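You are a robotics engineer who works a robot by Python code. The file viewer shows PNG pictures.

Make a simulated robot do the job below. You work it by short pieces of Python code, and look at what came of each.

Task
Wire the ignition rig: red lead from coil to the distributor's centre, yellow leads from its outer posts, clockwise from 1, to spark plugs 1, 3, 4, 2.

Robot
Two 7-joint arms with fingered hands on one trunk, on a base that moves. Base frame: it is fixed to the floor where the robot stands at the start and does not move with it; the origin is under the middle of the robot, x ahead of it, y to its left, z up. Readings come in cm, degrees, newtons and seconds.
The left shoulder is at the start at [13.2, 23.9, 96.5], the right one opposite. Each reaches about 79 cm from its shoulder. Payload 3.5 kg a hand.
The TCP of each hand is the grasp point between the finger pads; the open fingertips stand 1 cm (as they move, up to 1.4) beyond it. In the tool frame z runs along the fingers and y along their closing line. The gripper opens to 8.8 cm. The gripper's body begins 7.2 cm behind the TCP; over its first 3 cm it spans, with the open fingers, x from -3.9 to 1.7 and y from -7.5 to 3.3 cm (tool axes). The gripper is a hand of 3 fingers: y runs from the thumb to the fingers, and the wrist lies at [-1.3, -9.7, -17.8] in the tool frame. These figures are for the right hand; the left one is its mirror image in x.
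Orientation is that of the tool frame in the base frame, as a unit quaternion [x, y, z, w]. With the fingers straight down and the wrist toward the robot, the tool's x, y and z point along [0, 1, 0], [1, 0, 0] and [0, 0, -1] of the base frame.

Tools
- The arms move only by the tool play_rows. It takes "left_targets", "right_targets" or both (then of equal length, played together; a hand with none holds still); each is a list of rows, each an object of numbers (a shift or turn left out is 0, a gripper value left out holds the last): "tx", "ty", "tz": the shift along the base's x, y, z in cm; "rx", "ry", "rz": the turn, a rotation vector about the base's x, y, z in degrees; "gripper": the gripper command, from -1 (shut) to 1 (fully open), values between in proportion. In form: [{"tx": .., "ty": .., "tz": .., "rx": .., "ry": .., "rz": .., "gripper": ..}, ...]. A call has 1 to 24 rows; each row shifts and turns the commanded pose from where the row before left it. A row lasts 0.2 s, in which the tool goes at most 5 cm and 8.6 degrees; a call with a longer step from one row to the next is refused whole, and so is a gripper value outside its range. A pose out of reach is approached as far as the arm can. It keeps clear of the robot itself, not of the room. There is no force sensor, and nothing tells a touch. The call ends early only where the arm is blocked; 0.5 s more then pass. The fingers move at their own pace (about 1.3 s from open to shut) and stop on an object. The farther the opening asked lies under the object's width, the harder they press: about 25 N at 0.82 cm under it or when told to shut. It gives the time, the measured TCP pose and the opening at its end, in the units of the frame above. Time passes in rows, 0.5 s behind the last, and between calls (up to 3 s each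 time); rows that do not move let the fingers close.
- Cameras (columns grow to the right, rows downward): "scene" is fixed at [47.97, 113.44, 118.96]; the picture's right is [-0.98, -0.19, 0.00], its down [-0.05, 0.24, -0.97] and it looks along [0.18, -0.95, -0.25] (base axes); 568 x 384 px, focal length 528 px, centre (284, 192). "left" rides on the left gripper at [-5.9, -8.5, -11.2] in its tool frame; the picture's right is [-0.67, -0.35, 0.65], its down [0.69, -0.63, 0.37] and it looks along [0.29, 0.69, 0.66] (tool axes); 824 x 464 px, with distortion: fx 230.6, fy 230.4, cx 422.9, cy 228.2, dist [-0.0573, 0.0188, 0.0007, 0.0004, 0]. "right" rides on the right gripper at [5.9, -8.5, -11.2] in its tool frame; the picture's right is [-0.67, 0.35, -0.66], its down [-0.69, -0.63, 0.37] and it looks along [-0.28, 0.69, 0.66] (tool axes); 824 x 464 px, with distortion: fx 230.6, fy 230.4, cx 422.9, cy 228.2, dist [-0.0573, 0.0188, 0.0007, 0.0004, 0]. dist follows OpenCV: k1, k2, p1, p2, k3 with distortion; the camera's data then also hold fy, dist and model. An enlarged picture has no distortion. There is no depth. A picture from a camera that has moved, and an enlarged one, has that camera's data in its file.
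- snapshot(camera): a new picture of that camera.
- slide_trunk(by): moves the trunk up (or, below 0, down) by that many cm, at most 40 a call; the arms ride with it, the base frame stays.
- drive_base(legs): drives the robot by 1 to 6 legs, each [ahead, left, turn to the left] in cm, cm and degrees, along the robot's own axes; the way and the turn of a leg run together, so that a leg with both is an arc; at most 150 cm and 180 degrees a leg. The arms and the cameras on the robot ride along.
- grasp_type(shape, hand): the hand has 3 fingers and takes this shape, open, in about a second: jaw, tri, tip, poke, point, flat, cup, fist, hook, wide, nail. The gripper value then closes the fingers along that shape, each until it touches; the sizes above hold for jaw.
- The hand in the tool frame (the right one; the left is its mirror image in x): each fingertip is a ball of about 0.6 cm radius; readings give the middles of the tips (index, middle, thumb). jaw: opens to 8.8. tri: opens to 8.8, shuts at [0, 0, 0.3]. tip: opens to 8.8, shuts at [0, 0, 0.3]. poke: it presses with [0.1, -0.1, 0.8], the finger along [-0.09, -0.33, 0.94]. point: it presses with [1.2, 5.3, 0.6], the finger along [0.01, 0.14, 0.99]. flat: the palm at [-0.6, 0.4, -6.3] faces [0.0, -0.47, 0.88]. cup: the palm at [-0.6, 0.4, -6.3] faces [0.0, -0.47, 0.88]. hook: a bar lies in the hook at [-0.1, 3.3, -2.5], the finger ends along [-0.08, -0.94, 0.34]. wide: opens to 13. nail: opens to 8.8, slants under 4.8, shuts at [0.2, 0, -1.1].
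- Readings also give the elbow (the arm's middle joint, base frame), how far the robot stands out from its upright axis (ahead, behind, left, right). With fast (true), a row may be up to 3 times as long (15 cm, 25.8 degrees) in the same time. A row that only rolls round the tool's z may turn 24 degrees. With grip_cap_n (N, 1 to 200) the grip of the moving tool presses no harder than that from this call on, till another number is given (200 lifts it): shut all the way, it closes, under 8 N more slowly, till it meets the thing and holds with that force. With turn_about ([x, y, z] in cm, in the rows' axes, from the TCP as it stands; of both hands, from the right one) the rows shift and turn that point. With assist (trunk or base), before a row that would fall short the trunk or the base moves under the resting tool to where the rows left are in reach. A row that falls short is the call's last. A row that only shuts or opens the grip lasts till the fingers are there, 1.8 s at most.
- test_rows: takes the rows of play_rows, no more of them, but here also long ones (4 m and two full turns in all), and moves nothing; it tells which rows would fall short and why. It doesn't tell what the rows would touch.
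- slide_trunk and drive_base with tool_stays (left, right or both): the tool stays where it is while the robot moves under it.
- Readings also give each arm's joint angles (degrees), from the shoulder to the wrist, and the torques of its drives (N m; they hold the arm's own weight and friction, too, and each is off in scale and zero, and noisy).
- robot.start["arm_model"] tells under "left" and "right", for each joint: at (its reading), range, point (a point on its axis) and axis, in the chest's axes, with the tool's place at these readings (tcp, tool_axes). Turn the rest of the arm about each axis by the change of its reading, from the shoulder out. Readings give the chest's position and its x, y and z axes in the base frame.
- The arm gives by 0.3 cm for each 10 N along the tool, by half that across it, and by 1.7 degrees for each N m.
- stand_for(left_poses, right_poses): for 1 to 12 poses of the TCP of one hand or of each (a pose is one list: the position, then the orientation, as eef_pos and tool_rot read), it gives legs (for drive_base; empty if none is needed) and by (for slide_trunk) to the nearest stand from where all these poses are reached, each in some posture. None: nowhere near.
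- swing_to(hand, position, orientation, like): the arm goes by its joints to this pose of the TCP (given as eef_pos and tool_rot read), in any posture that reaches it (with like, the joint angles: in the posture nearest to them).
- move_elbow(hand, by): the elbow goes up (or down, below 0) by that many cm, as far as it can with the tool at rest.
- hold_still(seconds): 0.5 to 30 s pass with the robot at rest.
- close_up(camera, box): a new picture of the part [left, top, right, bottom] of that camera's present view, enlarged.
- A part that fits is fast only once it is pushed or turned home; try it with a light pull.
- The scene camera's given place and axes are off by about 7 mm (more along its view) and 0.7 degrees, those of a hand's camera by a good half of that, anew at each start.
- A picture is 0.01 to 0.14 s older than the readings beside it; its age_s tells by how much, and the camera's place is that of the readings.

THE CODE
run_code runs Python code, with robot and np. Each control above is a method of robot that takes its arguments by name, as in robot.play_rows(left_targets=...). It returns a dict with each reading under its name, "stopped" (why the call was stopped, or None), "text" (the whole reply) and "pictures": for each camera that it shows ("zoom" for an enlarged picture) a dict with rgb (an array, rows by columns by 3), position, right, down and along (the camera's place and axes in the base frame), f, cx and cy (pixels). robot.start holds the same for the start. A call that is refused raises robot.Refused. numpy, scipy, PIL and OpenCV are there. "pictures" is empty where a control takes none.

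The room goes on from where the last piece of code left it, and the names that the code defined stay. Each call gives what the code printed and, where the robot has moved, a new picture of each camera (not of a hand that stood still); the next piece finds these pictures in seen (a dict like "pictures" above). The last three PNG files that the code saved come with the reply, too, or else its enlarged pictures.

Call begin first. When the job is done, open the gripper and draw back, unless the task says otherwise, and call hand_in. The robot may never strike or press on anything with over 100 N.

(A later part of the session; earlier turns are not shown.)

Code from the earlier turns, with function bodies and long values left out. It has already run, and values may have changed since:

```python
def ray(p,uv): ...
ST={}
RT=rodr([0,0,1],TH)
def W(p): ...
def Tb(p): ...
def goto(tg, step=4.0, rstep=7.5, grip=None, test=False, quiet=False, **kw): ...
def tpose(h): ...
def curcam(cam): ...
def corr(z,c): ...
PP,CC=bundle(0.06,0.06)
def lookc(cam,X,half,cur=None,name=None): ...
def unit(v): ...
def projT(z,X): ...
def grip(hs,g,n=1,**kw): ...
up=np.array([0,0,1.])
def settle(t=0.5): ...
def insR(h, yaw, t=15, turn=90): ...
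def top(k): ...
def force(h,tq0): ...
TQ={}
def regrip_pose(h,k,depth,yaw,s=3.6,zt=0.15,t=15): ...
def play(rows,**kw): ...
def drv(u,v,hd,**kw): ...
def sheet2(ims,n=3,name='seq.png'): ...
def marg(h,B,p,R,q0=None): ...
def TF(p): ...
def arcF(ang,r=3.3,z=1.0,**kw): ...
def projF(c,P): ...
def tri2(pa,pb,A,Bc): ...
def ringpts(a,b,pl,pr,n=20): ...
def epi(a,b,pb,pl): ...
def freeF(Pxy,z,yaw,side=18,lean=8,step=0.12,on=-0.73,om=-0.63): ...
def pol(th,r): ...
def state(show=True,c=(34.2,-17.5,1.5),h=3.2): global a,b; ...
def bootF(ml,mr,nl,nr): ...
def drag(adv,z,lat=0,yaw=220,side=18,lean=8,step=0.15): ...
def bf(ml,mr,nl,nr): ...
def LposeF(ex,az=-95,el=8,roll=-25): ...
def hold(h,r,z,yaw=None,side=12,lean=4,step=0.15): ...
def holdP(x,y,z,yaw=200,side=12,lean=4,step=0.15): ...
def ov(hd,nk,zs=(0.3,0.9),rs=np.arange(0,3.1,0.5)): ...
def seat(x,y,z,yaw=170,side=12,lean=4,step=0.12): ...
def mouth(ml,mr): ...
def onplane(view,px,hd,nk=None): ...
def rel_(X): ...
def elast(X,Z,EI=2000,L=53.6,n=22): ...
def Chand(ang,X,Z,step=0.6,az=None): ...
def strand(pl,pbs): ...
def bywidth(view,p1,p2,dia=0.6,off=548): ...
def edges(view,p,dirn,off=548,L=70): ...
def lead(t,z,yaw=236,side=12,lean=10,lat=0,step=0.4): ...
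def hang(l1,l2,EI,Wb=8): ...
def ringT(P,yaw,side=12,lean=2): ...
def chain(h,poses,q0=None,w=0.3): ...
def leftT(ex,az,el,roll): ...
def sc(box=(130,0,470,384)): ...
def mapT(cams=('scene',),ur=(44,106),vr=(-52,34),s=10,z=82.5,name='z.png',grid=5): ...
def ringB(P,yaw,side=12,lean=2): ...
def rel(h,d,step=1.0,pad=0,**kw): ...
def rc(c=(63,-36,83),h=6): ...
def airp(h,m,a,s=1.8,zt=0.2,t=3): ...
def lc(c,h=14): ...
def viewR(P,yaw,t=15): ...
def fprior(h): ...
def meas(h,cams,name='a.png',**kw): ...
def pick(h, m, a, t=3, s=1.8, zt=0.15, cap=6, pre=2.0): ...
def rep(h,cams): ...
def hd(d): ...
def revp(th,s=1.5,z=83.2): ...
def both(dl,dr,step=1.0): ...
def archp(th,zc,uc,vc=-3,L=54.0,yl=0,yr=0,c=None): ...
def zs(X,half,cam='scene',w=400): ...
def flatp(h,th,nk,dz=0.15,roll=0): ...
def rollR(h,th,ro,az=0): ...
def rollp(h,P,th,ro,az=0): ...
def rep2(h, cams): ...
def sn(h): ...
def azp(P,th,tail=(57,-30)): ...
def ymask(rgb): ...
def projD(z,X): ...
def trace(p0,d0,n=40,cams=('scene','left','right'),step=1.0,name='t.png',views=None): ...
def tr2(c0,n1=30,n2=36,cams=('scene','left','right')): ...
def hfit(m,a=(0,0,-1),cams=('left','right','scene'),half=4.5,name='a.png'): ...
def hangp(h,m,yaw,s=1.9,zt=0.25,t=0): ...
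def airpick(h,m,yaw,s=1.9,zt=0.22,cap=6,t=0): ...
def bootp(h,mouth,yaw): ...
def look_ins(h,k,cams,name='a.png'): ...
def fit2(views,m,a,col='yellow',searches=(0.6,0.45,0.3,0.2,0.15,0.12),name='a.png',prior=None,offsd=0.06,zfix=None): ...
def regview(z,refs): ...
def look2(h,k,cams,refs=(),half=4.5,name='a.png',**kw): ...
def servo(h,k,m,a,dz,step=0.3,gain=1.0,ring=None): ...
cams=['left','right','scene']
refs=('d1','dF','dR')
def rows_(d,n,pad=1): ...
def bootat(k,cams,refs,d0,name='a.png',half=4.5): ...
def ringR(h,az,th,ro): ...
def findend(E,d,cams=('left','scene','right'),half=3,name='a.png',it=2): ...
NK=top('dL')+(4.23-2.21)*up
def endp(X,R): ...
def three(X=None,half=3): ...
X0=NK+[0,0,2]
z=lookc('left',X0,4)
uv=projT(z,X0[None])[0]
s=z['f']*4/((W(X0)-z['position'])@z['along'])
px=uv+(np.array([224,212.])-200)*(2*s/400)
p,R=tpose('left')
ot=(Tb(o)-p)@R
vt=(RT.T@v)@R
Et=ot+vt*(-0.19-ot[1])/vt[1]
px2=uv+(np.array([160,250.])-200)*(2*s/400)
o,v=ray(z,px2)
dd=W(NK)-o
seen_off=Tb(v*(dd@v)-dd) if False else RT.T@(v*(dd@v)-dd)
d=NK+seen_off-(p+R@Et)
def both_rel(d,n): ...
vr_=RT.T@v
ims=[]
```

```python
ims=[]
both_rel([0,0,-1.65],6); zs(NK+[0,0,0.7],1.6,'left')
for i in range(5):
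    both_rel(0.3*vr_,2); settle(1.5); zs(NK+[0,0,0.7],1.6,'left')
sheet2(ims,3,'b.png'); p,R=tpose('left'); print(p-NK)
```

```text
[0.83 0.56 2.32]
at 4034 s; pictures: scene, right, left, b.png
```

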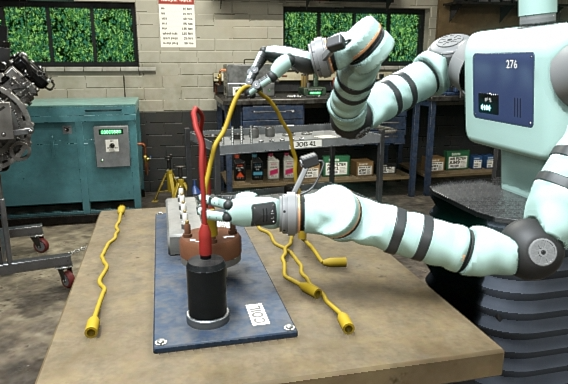

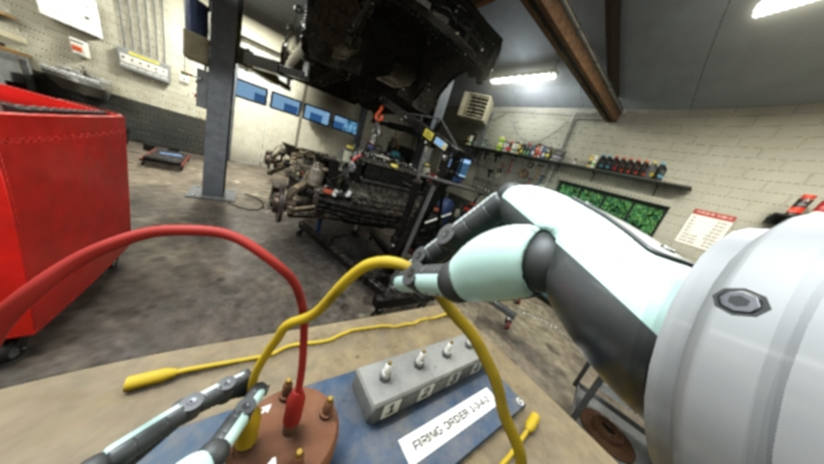

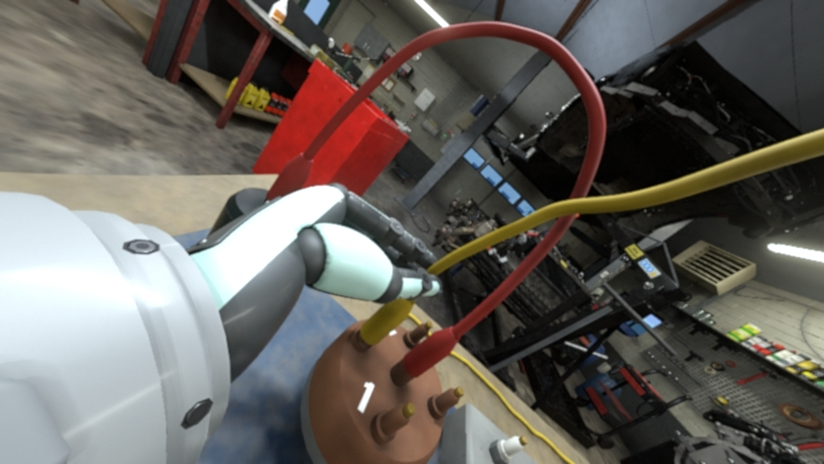

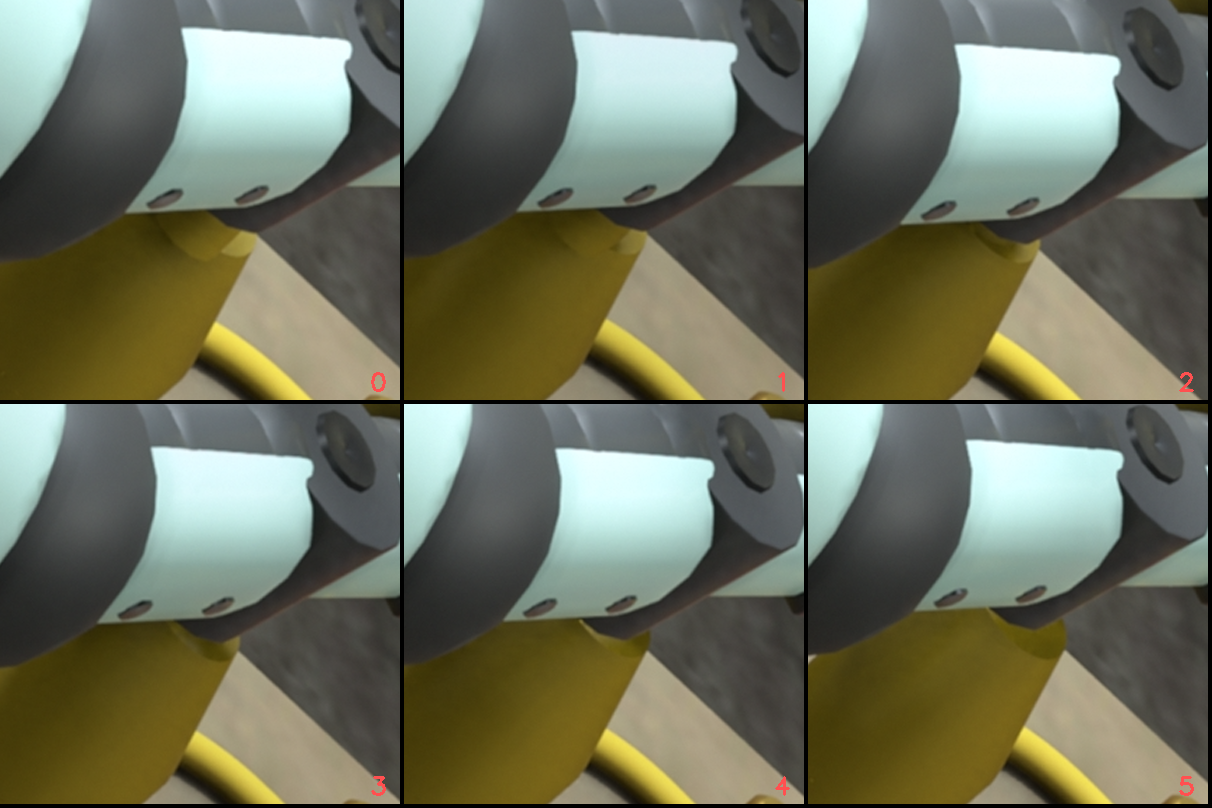

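```python
ims=[]
both_rel(-0.85*vr_,4); settle(1); zs(NK+[0,0,0.7],1.6,'left'); TQ['left']=np.array(ST['left_joint torques'])
for dz in (0.2,0.2,0.2):
    both_rel([0,0,dz],2); settle(2); zs(NK+[0,0,0.7],1.6,'left')
for i in range(4):
    both_rel([0,0,-0.35],3); print(np.round(force('left',TQ['left']),1),ST['left_fingertips'])
settle(3); zs(NK+[0,0,0.7],1.6,'left')
for i in range(4):
    both_rel([0,0,0.6],4); print(np.round(force('left',TQ['left']),1))
zs(NK+[0,0,0.7],2.5,'left')
sheet2(ims,3,'b.png')
```

```text
[ 1.6 -1.  -2.1] [[-0.54, 0.55, 0.31], [0.93, 0.59, 0.52], [-0.02, -0.94, 0.47]]
[ 0.6 -0.6 -4. ] [[-0.54, 0.55, 0.31], [0.93, 0.59, 0.52], [-0.02, -0.94, 0.47]]
[-2.6  0.2 -7.1] [[-0.63, 0.61, 0.35], [1.0, 0.59, 0.43], [-0.02, -0.94, 0.47]]
[-1.7 -0.1 -9.9] [[-0.62, 0.61, 0.5], [0.98, 0.44, 0.43], [-0.02, -0.94, 0.47]]
[-1.8  0.5 -2.3]
[1.  0.1 3.2]
[ 0.5 -0.3  0.6]
[ 1.4 -0.3  1.3]
at 4059 s; pictures: scene, right, left, b.png
```

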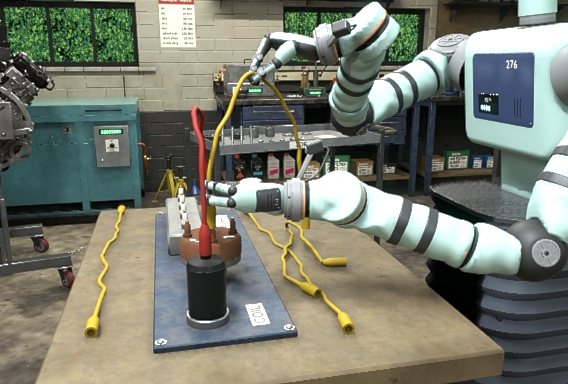

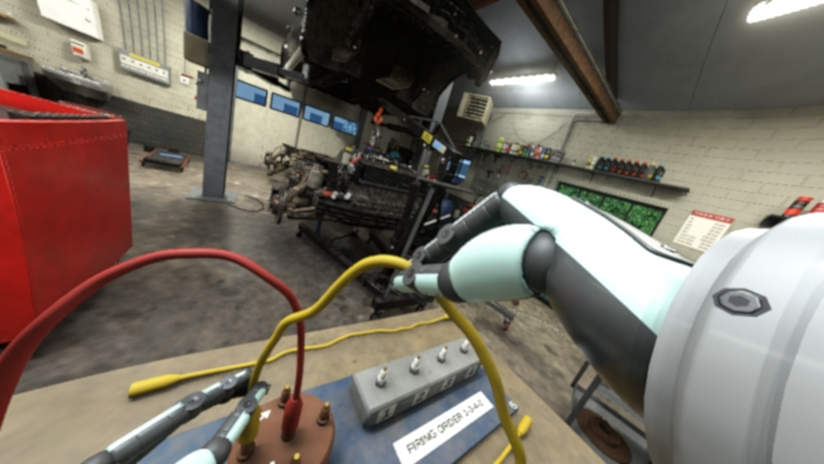

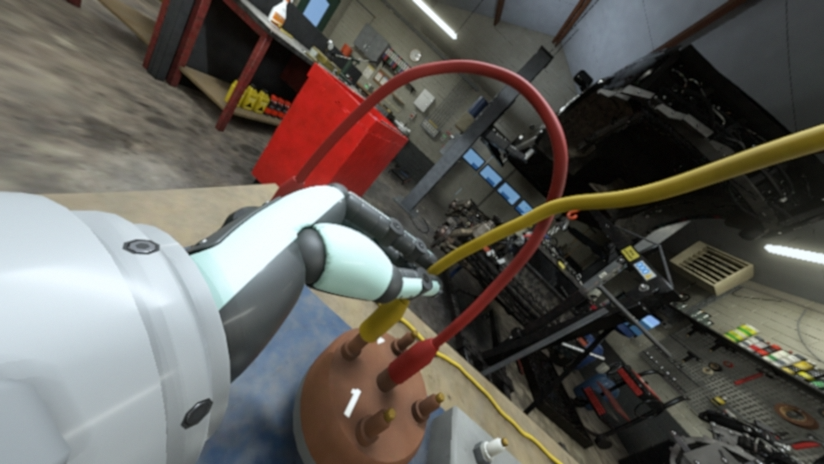

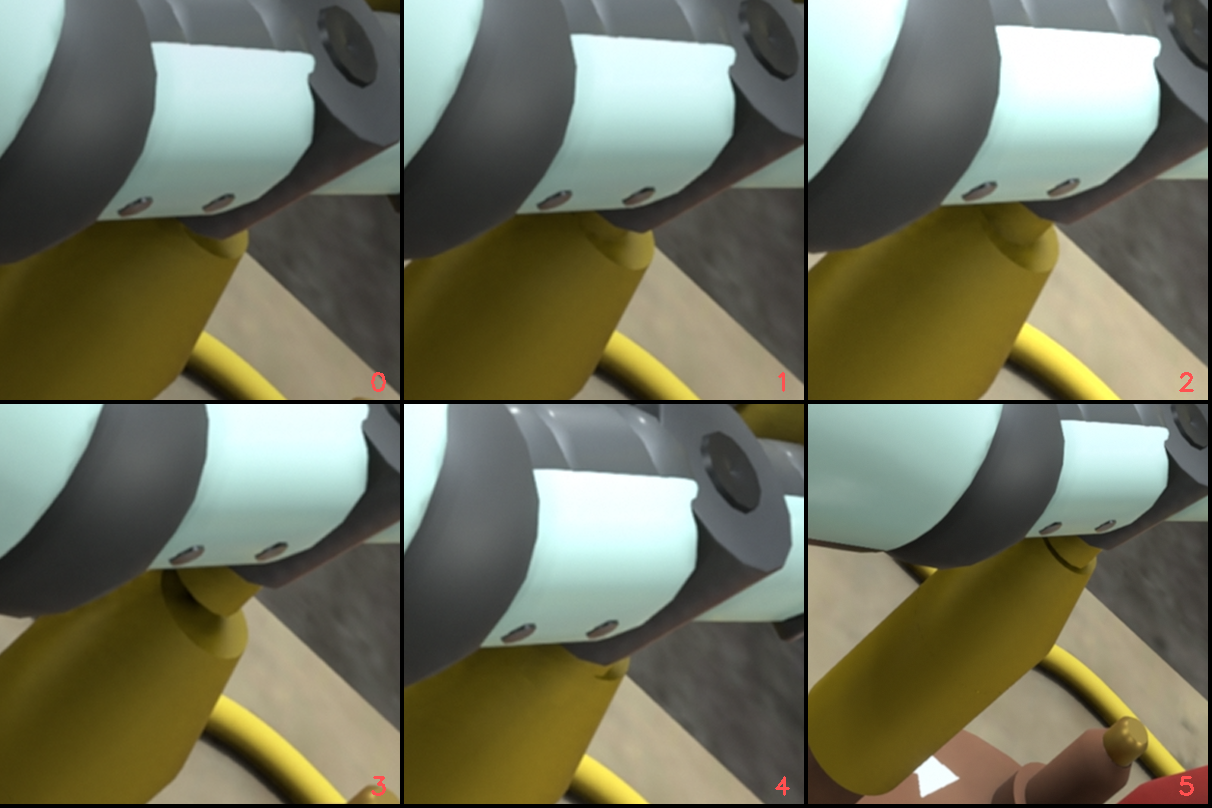

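```python
m,a,vs=bootat('dL',cams,refs,0.2)
```

```text
left []
    right [('d1', [-0.12, 0.04, -0.06]), ('dF', [-0.06, 0.02, -0.05]), ('dR', [-0.1, 0.0, -0.06])]
    scene [('d1', [-0.01, 0.01, -0.02]), ('dF', [0.0, 0.0, -0.01])]
   fit n [60, 46, 36] med 0.013 off [[0.01, 0.06], [-0.04, 0.04], [0.12, -0.2]]
dL mouth-top [ 0.26  0.03 -0.39] axis [ 0.02 -0.   -1.  ]
at 4060 s; pictures: a.png
```

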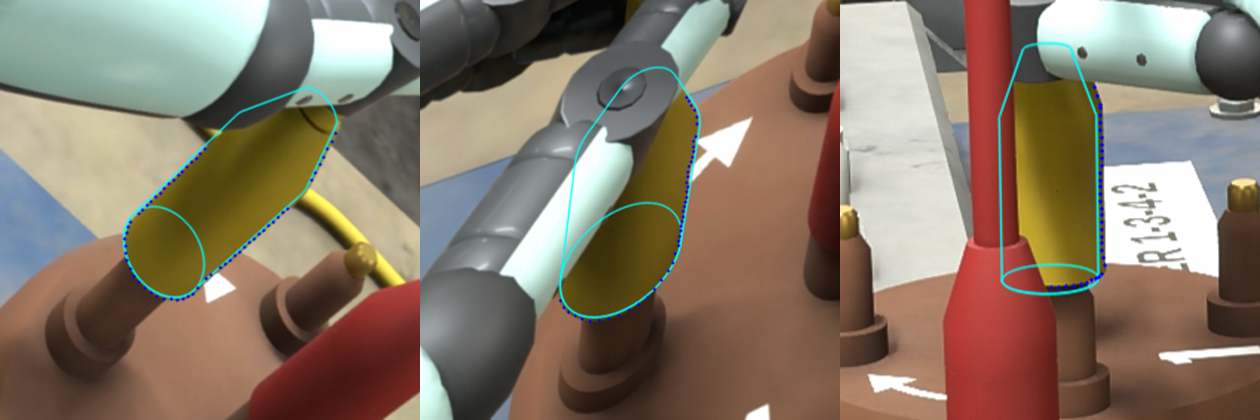

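```python
TQ['left']=np.array(ST['left_joint torques'])
both_rel([-0.15,0,0],2)
for i in range(4):
    both_rel([0,0,-0.35],3); print(np.round(force('left',TQ['left']),1),ST['left_fingertips'])
m,a,vs=bootat('dL',cams,refs,1.4)
```

```text
[-1.3  0.3 -1. ] [[-0.6, 0.64, 0.33], [1.06, 0.49, 0.53], [-0.02, -0.94, 0.47]]
[-2.1  0.9 -1.8] [[-0.6, 0.64, 0.33], [1.06, 0.49, 0.53], [-0.02, -0.94, 0.47]]
[-2.4  0.9 -4.5] [[-0.6, 0.64, 0.33], [0.99, 0.59, 0.47], [-0.02, -0.94, 0.47]]
[-1.5 -0.1 -3.8] [[-0.6, 0.64, 0.33], [0.98, 0.53, 0.42], [-0.02, -0.94, 0.47]]
    left [('dF', [-0.01, -0.01, -0.0])]
    right [('d1', [-0.02, 0.03, -0.02]), ('dF', [-0.0, 0.02, -0.01]), ('dR', [-0.02, 0.01, -0.02])]
    scene [('d1', [-0.01, -0.0, 0.01]), ('dF', [0.0, 0.0, -0.01])]
   fit n [63, 45, 42] med 0.011 off [[-0.02, -0.03], [-0.06, 0.1], [0.31, -0.29]]
dL mouth-top [ 0.22 -0.06 -1.73] axis [ 0.02 -0.   -1.  ]
at 4065 s; pictures: scene, right, left, a.png
```

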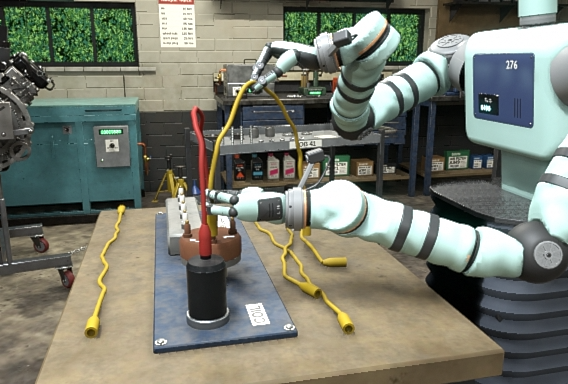

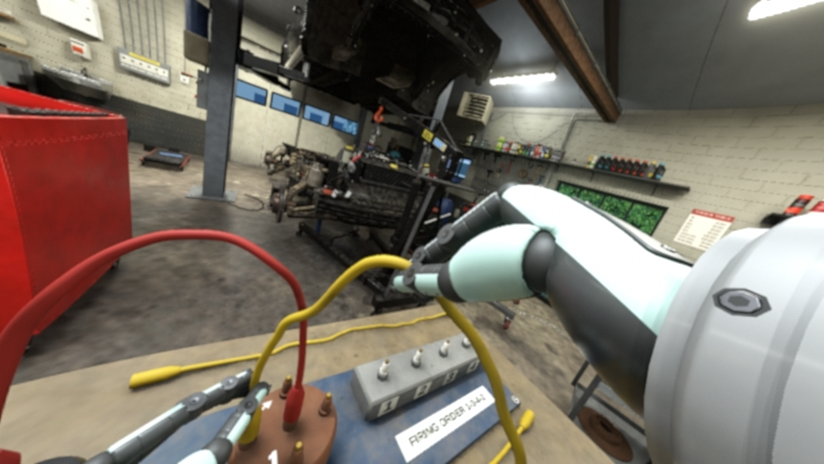

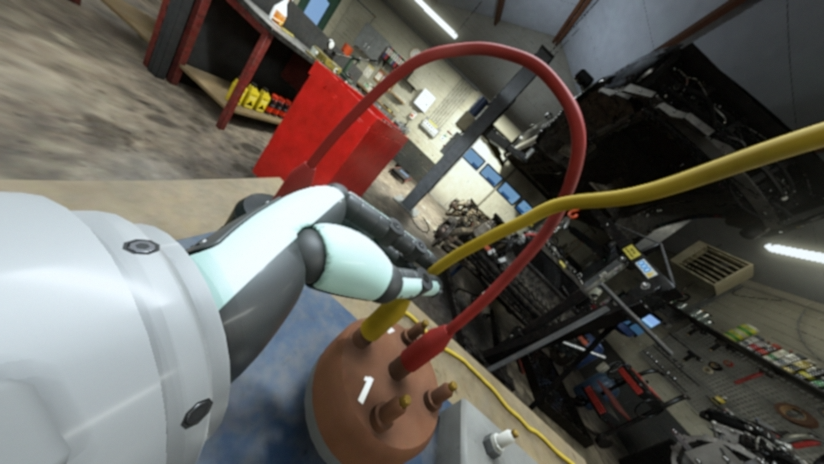

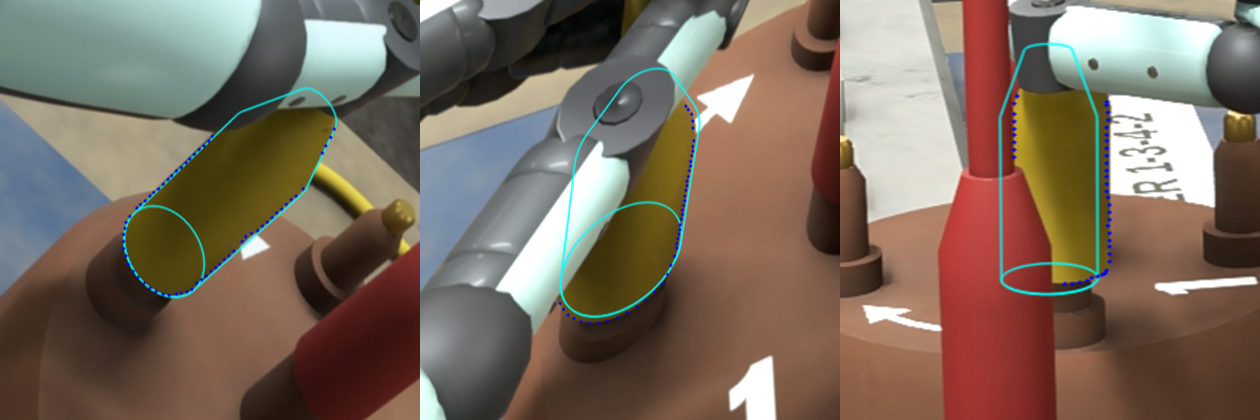

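```python
fit2.__defaults__=tuple(0.025 if (isinstance(d,float) and d==0.06) else d for d in fit2.__defaults__)
def regrip(h,k,depth,yaw,t=15,g=-0.35):
    grip(h,-0.6,1); grip(h,g,2)
    p,R=regrip_pose(h,k,depth,yaw,s=3.7,t=t); goto({h:(p,R)},step=0.5,rstep=3,quiet=True); settle()
    e=p-tpose(h)[0]
    if np.abs(e).max()>0.12: goto({h:(p+0.6*e,R)},step=0.3,quiet=True)
    grip(h,-0.55,1,grip_cap_n=10); grip(h,-1,3); print(ST[h+'_fingertips']); TQ[h]=np.array(ST[h+'_joint torques'])
def pushdown(h,k,zstop=1.2,fmax=24,n=9):
    for i in range(n):
        rel(h,[0,0,-0.3],step=0.15,pad=1); d=tpose(h)[0]-top(k); F=force(h,TQ[h]); print(np.round(d,2),np.round(F,1),ST[h+'_fingertips'][2])
        if d[2]<zstop or -F[2]>fmax: break
regrip('left','dL',1.5,46); pushdown('left','dL')
m,a,vs=bootat('dL',cams,refs,2.2)
```

```text
[[-0.49, 0.76, 0.41], [0.89, 1.3, 0.37], [-0.06, -1.04, 0.22]]
[-0.16  0.07  2.16] [-2.4  1.2 -2.9] [-0.16, -1.1, 0.27]
[-0.08 -0.02  1.96] [-0.3  0.1 -7.8] [-0.16, -1.1, 0.27]
[-0.17 -0.04  1.63] [-3.  -0.8 -9.8] [-0.24, -0.97, 0.14]
[-0.03  0.14  1.66] [  0.3  -0.6 -12.4] [-0.33, -0.99, 0.21]
[-0.06  0.16  1.17] [ -4.5   1.  -10.3] [-0.33, -0.99, 0.21]
    left [('dF', [0.04, 0.04, 0.05]), ('dR', [-0.01, -0.06, 0.03])]
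    right [('d1', [0.1, 0.15, 0.02]), ('dF', [0.12, 0.15, 0.06]), ('dR', [0.1, 0.12, 0.02])]
    scene [('dF', [0.0, 0.0, -0.01])]
   fit n [23, 36, 19] med 0.009 off [[0.01, 0.02], [-0.04, 0.01], [-0.0, -0.01]]
dL mouth-top [ 0.01 -0.03 -2.14] axis [-0.01  0.02 -1.  ]
at 4077 s; pictures: scene, left, a.png
```

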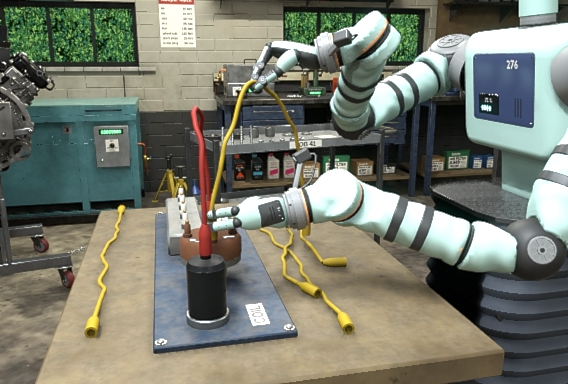

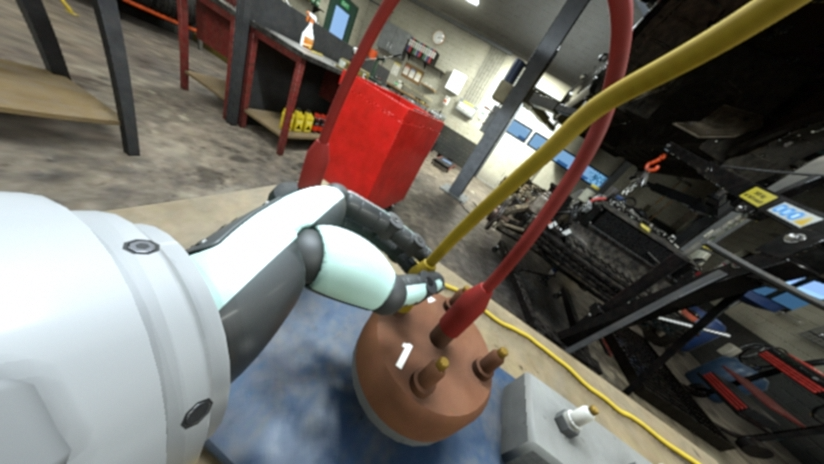

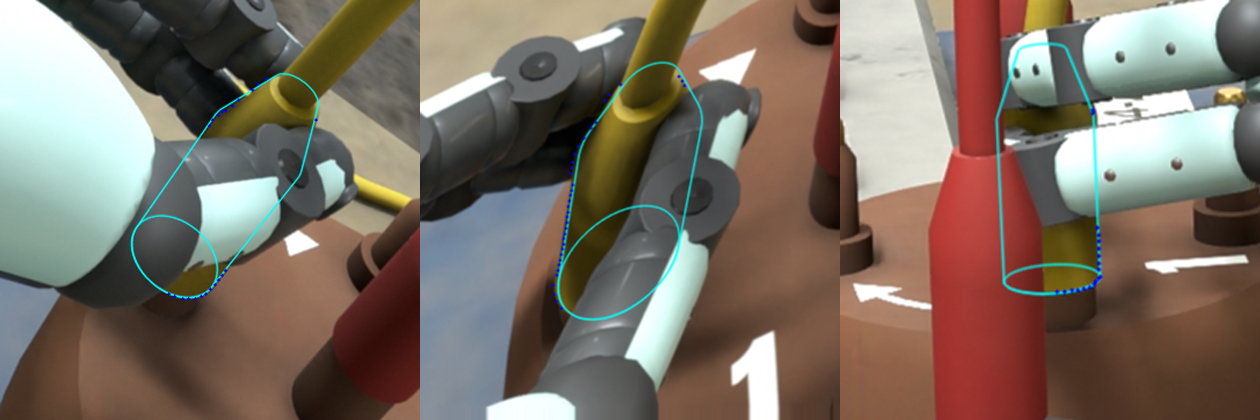

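```python
def release(h,k,back=5,lift=1.05,g=-0.35):
    for i in range(3):
        rel(h,[0,0,lift/3],step=0.25,pad=1)
    print('unloaded',np.round(tpose(h)[0]-top(k),2),np.round(force(h,TQ[h]),1))
    grip(h,-0.55,1); grip(h,g,2)
    p,R=tpose(h); goto({h:(p-back*R[:,2],R)},step=1,quiet=True); settle()
pushdown('left','dL',n=1); release('left','dL')
m,a,vs=bootat('dL',cams,refs,2.2)
goto({'left':(np.array([64,6,97.]),insR('left',40,5))},step=2); settle(1)
vs=[corr(curcam(c),CC[c]) for c in ('scene','left','right')]
pr,Rr_=tpose('right'); A_=trace(pr+[-0.8,-0.8,0.3],[-0.5,-0.6,-0.5],n=33,views=vs,name='b.png'); print(np.round(A_[::4],1).tolist())
```

```text
[-0.04  0.1   1.11] [  1.2  -1.7 -14.4] [-0.41, -1.02, 0.19]
unloaded [-0.    0.06  1.31] [ 1.5 -0.7  6.3]
    left [('dF', [-0.02, -0.03, -0.02]), ('dR', [-0.03, -0.03, -0.01])]
    right [('d1', [-0.01, 0.08, -0.02]), ('dF', [0.0, 0.06, -0.01]), ('dR', [-0.02, 0.06, -0.03])]
    scene [('dF', [0.0, -0.0, 0.0])]
   fit n [47, 81, 49] med 0.014 off [[-0.04, -0.03], [-0.02, 0.0], [0.05, -0.01]]
dL mouth-top [ 0.06 -0.01 -2.23] axis [ 0.    0.01 -1.  ]
left at [64.01  6.28 97.07] err [0.01 0.28 0.07] rot err 0.19 q [  3.  19. -21. 126.  -6. -40. 128.] elb [22. 27. 88.] w 3.09
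[[73.2, -3.3, 114.4], [70.0, -4.3, 112.5], [67.8, -6.0, 109.6], [65.8, -7.5, 106.5], [64.8, -8.3, 102.7], [64.3, -8.7, 98.9], [63.4, -9.0, 95.0], [62.7, -9.7, 91.2], [62.2, -9.8, 87.3]]
at 4089 s; pictures: scene, left, a.png, b.png
```

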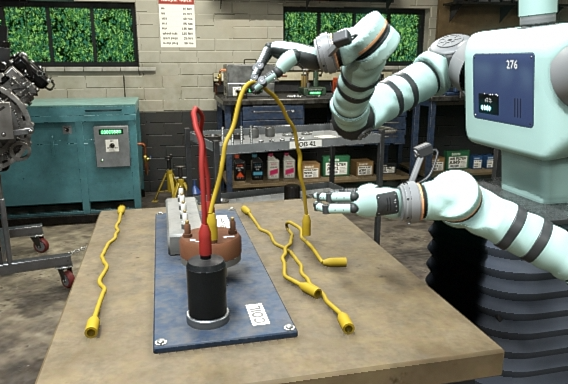

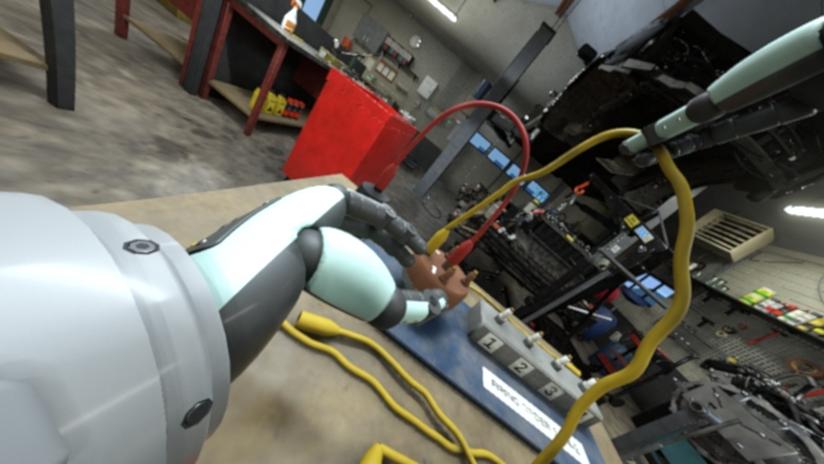

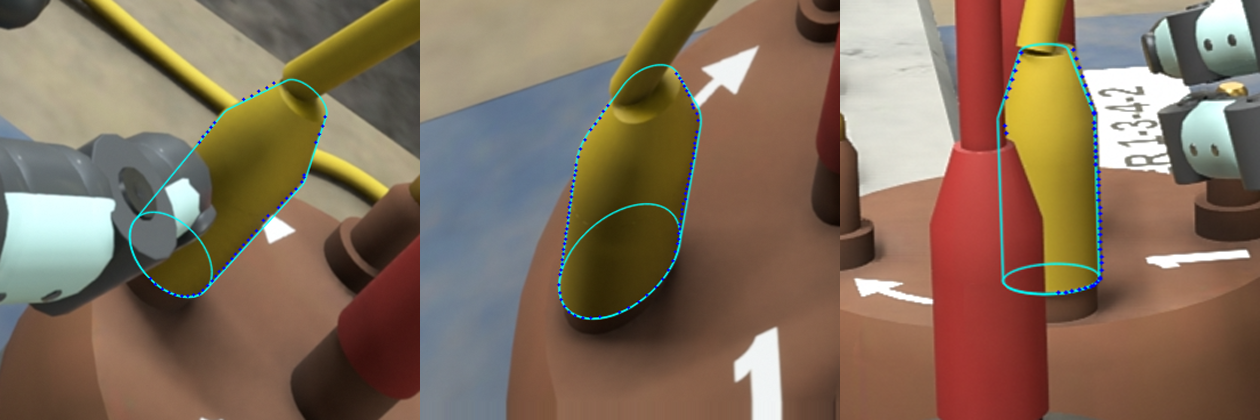

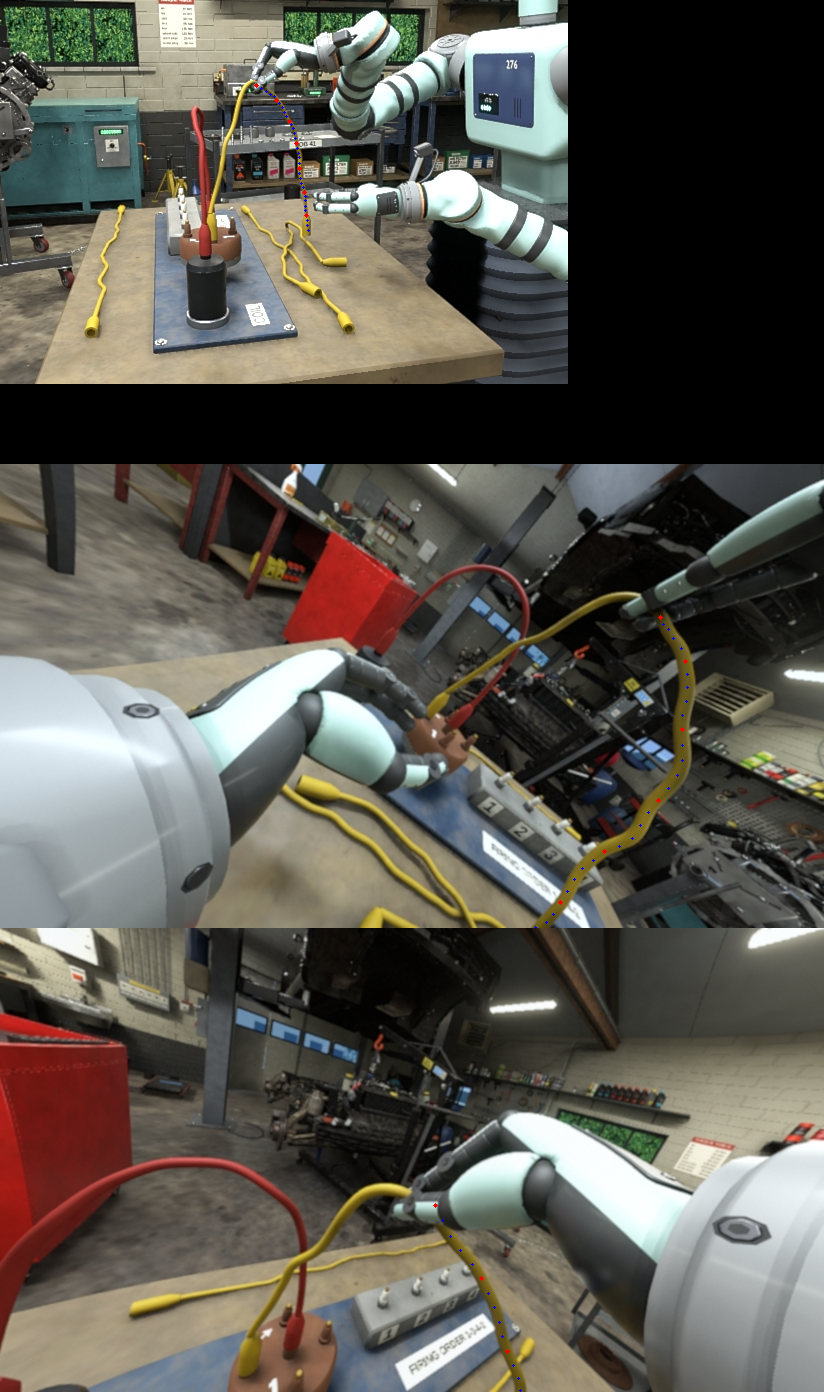

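```python
goto({'left':(np.array([73,10,96.5]),insR('left',42,10))},step=2,quiet=True); settle(2)
ims=[]; three(NK,1.6)
rel('right',[0,0,0.4],step=0.1); settle(1); three(NK,1.6)
rel('right',[0,0,-0.8],step=0.1); settle(1); three(NK,1.6)
sheet2(ims,3,'a.png')
```

```text
at 4097 s; pictures: scene, right, left, a.png
```

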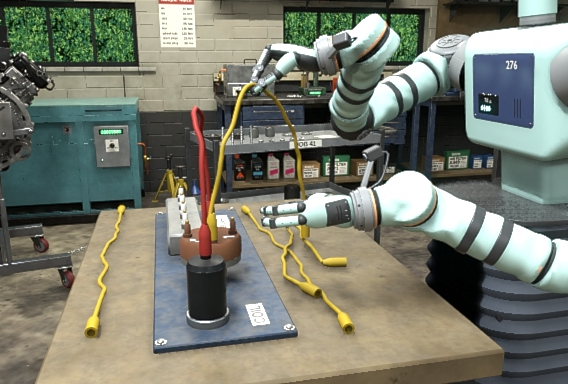

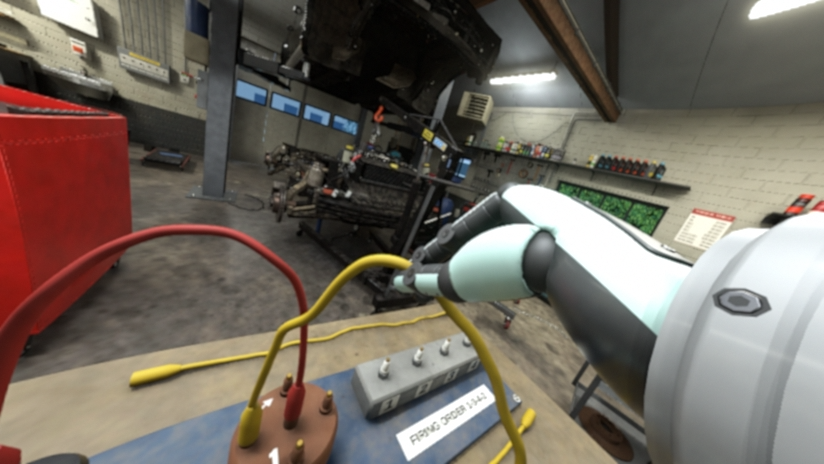

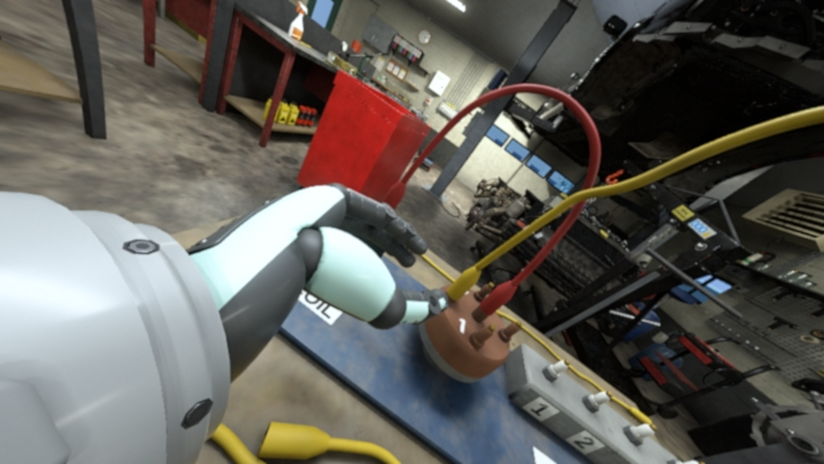

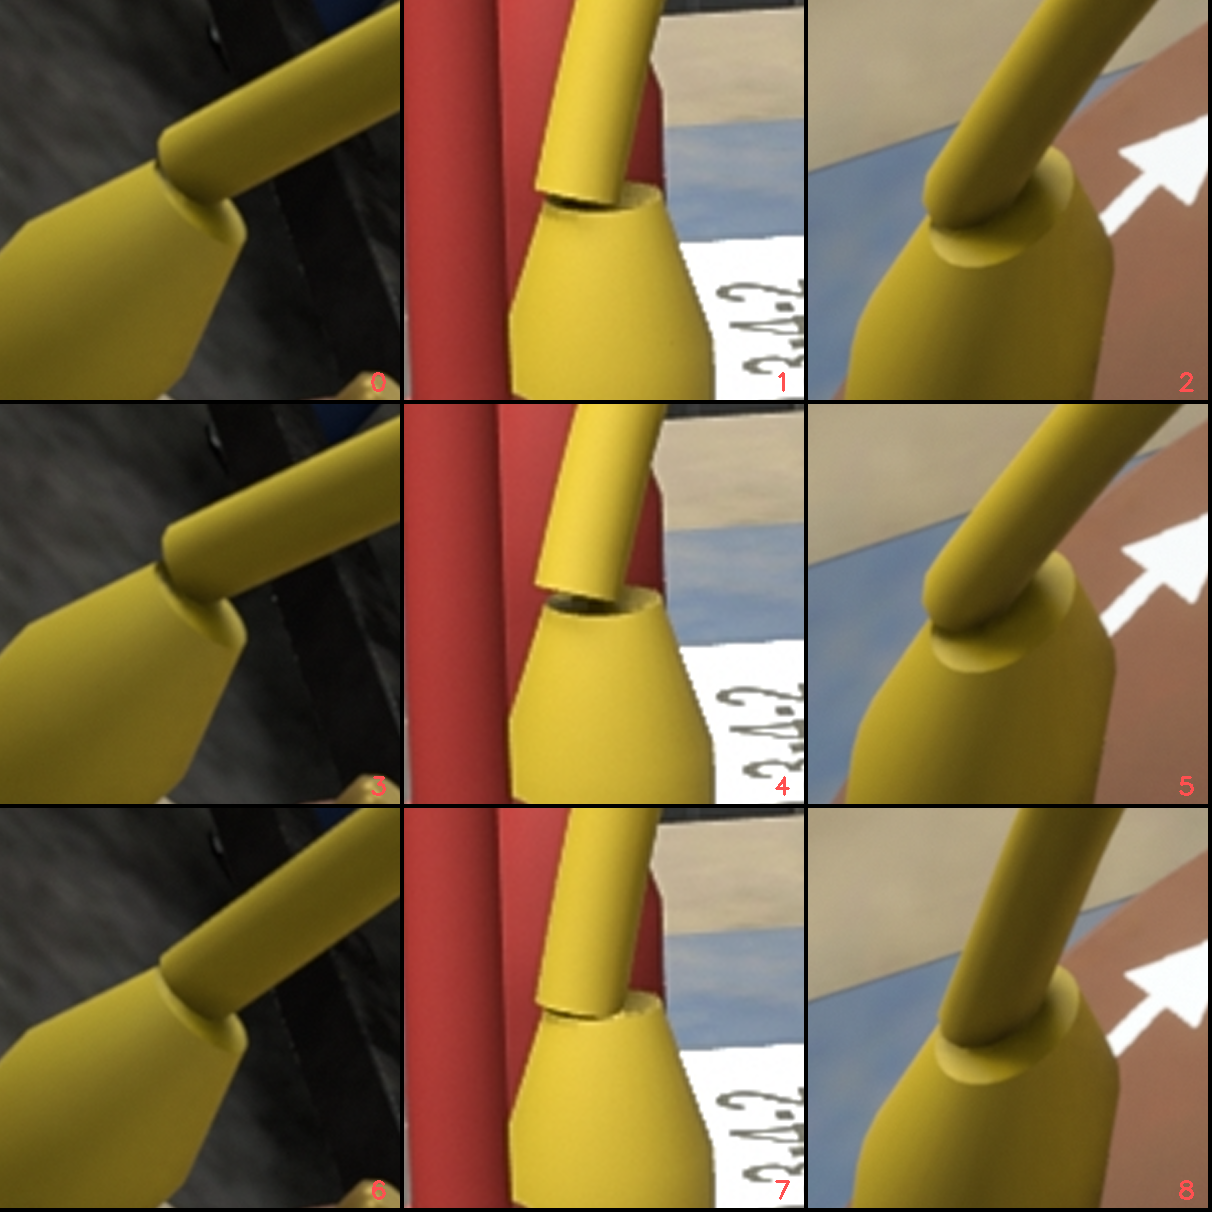

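```python
m0=np.array([62.2,-9.8,86.6])
p,R=hangp('left',m0,45,t=8)
chain('left',[(np.array([63,6,95.]),R),(p-6*R[:,2]+[0,0,1],R),(p,R)])
goto({'left':(np.array([63,6,95.]),R)},step=2,quiet=True); goto({'left':(p-6*R[:,2]+[0,0,1],R)},step=1.5); settle(1)
def hfit2(m,a=(0,0,-1),cams=('left','scene'),half=4.5,name='a.png',big=1.6):
    vs=[lookc(c,np.array(m)-2*unit(a),half) for c in cams]
    m,a=fit2(vs,m,a,name=name,searches=(big,big*0.75,0.8,0.6,0.4,0.25,0.15,0.12)); print('mouth',np.round(m,2),'axis',np.round(a,3)); return m,a
m,a=hfit2(m0)
```

```text
[63.  6. 95.] [-5, -2, -14, 126, 0, -36, 98] 0.0 m 18
[58. -5. 90.] [-19, -17, -30, 115, -42, -19, 111] 0.0 m 6
[ 62. -10.  89.] [-10, -22, -26, 101, -61, -17, 128] 0.6 m 1
left at [57.86 -5.13 90.24] err [ 0.04  0.29 -0.13] rot err 0.36 q [ -9.  -1. -38. 116. -52. -36. 144.] elb [15. 16. 87.] w 3.09
   fit n [40, 57] med 0.012 off [[0.04, -0.02], [0.03, 0.02]]
mouth [ 62.48 -10.63  84.77] axis [ 0.   -0.01 -1.  ]
at 4102 s; pictures: scene, left, a.png
```

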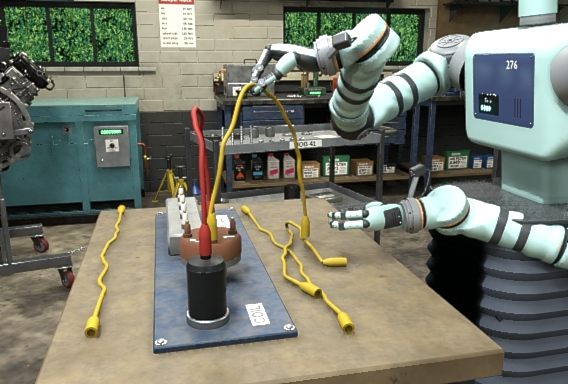

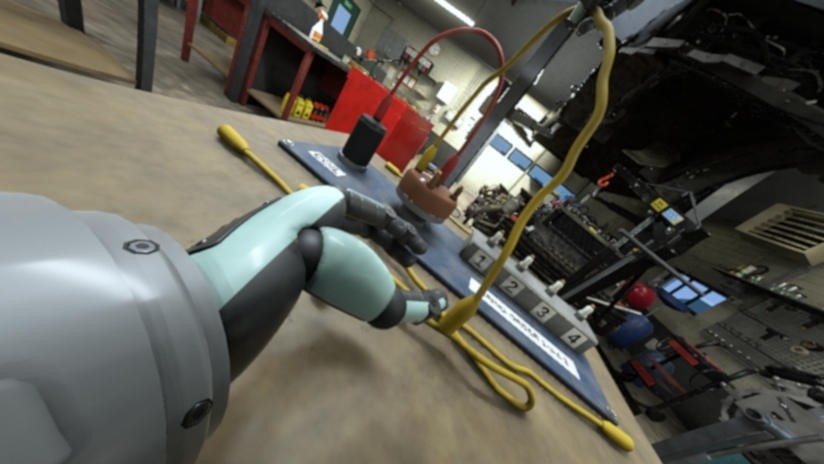

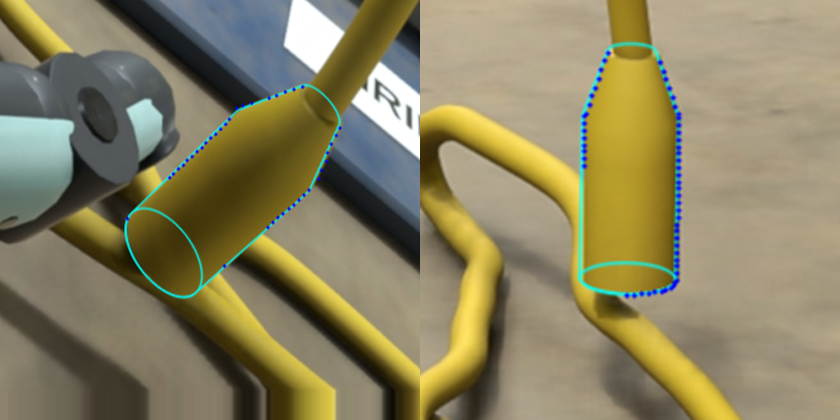

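```python
rel('right',[1.2,0.9,0],step=0.3)
print(np.linalg.norm(tpose('right')[0]-NK))
pr,Rr=tpose('right')
for B in ((15,-16,0),(18,-26,0),(19,-30,0)):
    print(B,marg('right',B,pr,Rr,ST['right_joint angles']),marg('right',B,np.array([79,-8,111.]),Rr,ST['right_joint angles']),marg('left',B,*hangp('left',m,50,t=10),ST['left_joint angles']),marg('left',B,*hangp('left',top('p3')-1.2*up,68,t=10),ST['left_joint angles']))
drv(15,-16,0,tool_stays='both'); settle(3)
print(tpose('right')[0]-pr,ST['right_joint angles'],ST['left_joint angles'])
m,a=hfit2(m+[1,0.7,0])
```

```text
20.989843297701952
(15, -16, 0) ([83, -22, -21, 55, -9, -112, 130], np.float64(0.8), 1) ([73, -16, -20, 64, -14, -104, 121], np.float64(0.0), 7) ([-11, -18, -17, 107, -37, -16, 108], np.float64(0.0), 5) ([73, -22, 4, 13, -81, -63, 171], np.float64(13.2), 1)
(18, -26, 0) ([124, -22, -47, 3, 29, -90, 145], np.float64(14.8), 1) ([93, -22, -25, 33, -5, -105, 140], np.float64(4.1), 1) ([-16, -4, -10, 117, -3, -17, 89], np.float64(0.0), 19) ([43, -22, -2, 55, -77, -49, 171], np.float64(1.8), 1)
(19, -30, 0) ([121, -22, -44, 6, 28, -102, 152], np.float64(18.5), 1) ([118, -22, -49, 3, 24, -85, 145], np.float64(12.7), 1) ([-17, 1, -6, 119, 9, -17, 83], np.float64(0.0), 24) ([36, -20, -3, 66, -72, -45, 166], np.float64(0.0), 3)
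base [ 15.2 -15.8  -0.2] None
[-0.05  0.54  0.  ] [90.4, -11.3, -42.9, 56.3, 24.5, -124.5, 147.3] [-9.6, 14.6, -28.5, 124.1, -36.2, -33.9, 143.2]
   fit n [44, 64] med 0.016 off [[-0.02, -0.0], [0.0, -0.01]]
mouth [63.9  -9.68 84.74] axis [-0.01  0.01 -1.  ]
at 4110 s; pictures: scene, right, left, a.png
```

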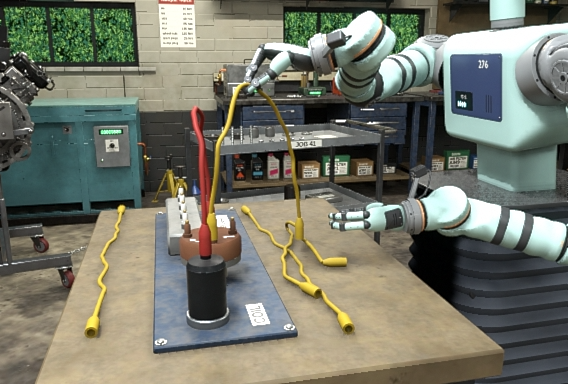

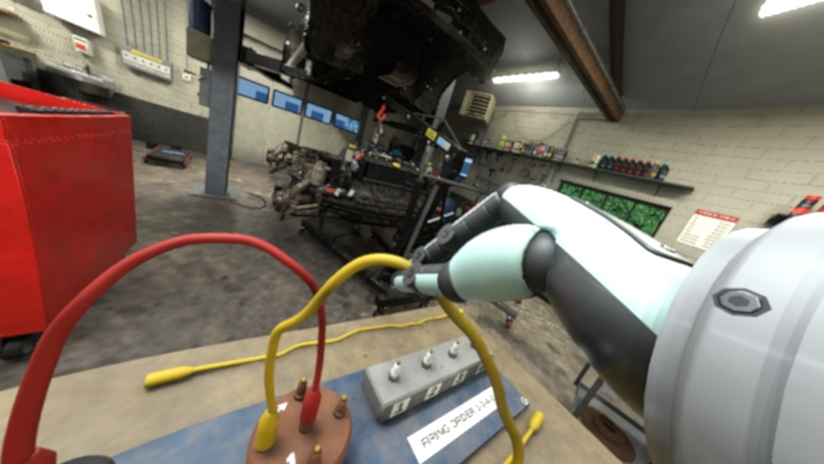

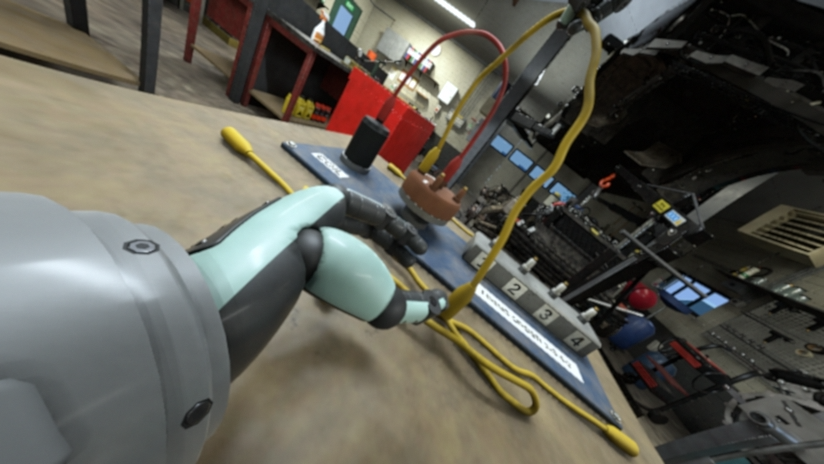

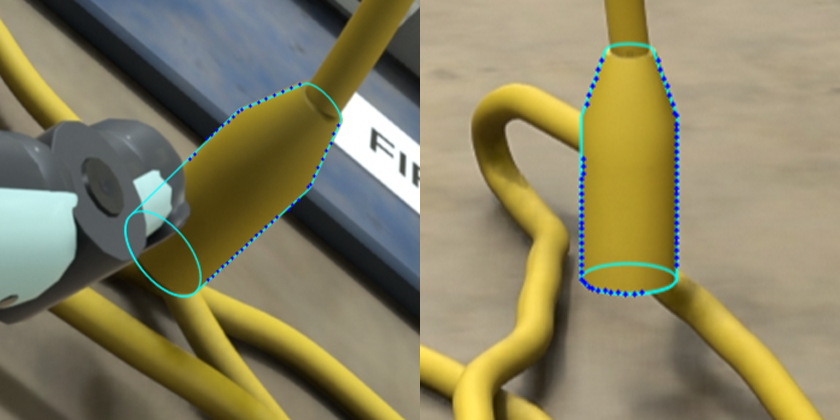

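```python
qL=[35,-10,-5,70,-60,-45,150]; qR=[60,10,-30,90,40,-100,110]
for B in ((19,-24,0),(19,-30,0),(20,-34,0),(19,-20,-15),(19,-26,-15),(20,-30,-10)):
    print(B,'L',marg('left',B,*hangp('left',top('p3')-1.2*up,66,t=8),qL),marg('left',B,*hangp('left',top('p3')-1.2*up,66,t=8),[35,0,-10,70,60,45,0]))
    for az,th,ro in ((5,35,35),(10,50,35)):
        print('     R',az,th,ro,marg('right',B,np.array([78.5,-8,110.5]),ringR('right',az,th,ro),qR))
```

```text
(19, -24, 0) L ([43, -22, -4, 53, -80, -49, 171], np.float64(3.6), 1) ([50, -6, -38, 53, 101, 71, -26], np.float64(0.0), 17)
     R 5 35 35 ([66, -4, -34, 84, 10, -83, 105], np.float64(0.0), 19)
     R 10 50 35 ([60, -3, -30, 87, 10, -70, 105], np.float64(0.0), 20)
(19, -30, 0) L ([36, -19, -3, 66, -75, -41, 168], np.float64(0.0), 4) ([42, 0, -33, 66, 103, 65, -32], np.float64(0.0), 23)
     R 5 35 35 ([75, -9, -38, 69, 8, -80, 113], np.float64(0.0), 14)
     R 10 50 35 ([68, -9, -34, 74, 4, -66, 113], np.float64(0.0), 14)
(20, -34, 0) L ([30, -20, 1, 75, -71, -34, 156], np.float64(0.0), 3) ([36, 4, -30, 75, 105, 62, -36], np.float64(0.0), 27)
     R 5 35 35 ([82, -13, -41, 59, 8, -78, 118], np.float64(0.0), 10)
     R 10 50 35 ([73, -13, -36, 66, 1, -65, 119], np.float64(0.0), 10)
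(19, -20, -15) L ([35, -20, 2, 68, -78, -53, 171], np.float64(1.5), 1) ([40, 1, -29, 68, 95, 79, -36], np.float64(0.0), 24)
     R 5 35 35 ([77, -7, -45, 74, 17, -72, 108], np.float64(0.0), 16)
     R 10 50 35 ([70, -6, -40, 76, 16, -58, 107], np.float64(0.0), 17)
(19, -26, -15) L ([28, -18, 5, 79, -73, -45, 163], np.float64(0.0), 5) ([32, 5, -24, 80, 98, 73, -39], np.float64(0.0), 28)
     R 5 35 35 ([87, -14, -50, 59, 16, -67, 116], np.float64(0.0), 9)
     R 10 50 35 ([78, -13, -43, 63, 11, -55, 115], np.float64(0.0), 10)
(20, -30, -10) L ([26, -19, 4, 82, -71, -39, 157], np.float64(0.0), 4) ([31, 6, -26, 82, 101, 69, -40], np.float64(0.0), 29)
     R 5 35 35 ([87, -15, -48, 58, 14, -72, 119], np.float64(0.0), 8)
     R 10 50 35 ([77, -15, -42, 63, 7, -59, 118], np.float64(0.0), 8)
at 4110 s; pictures: none, as the robot has not moved
```

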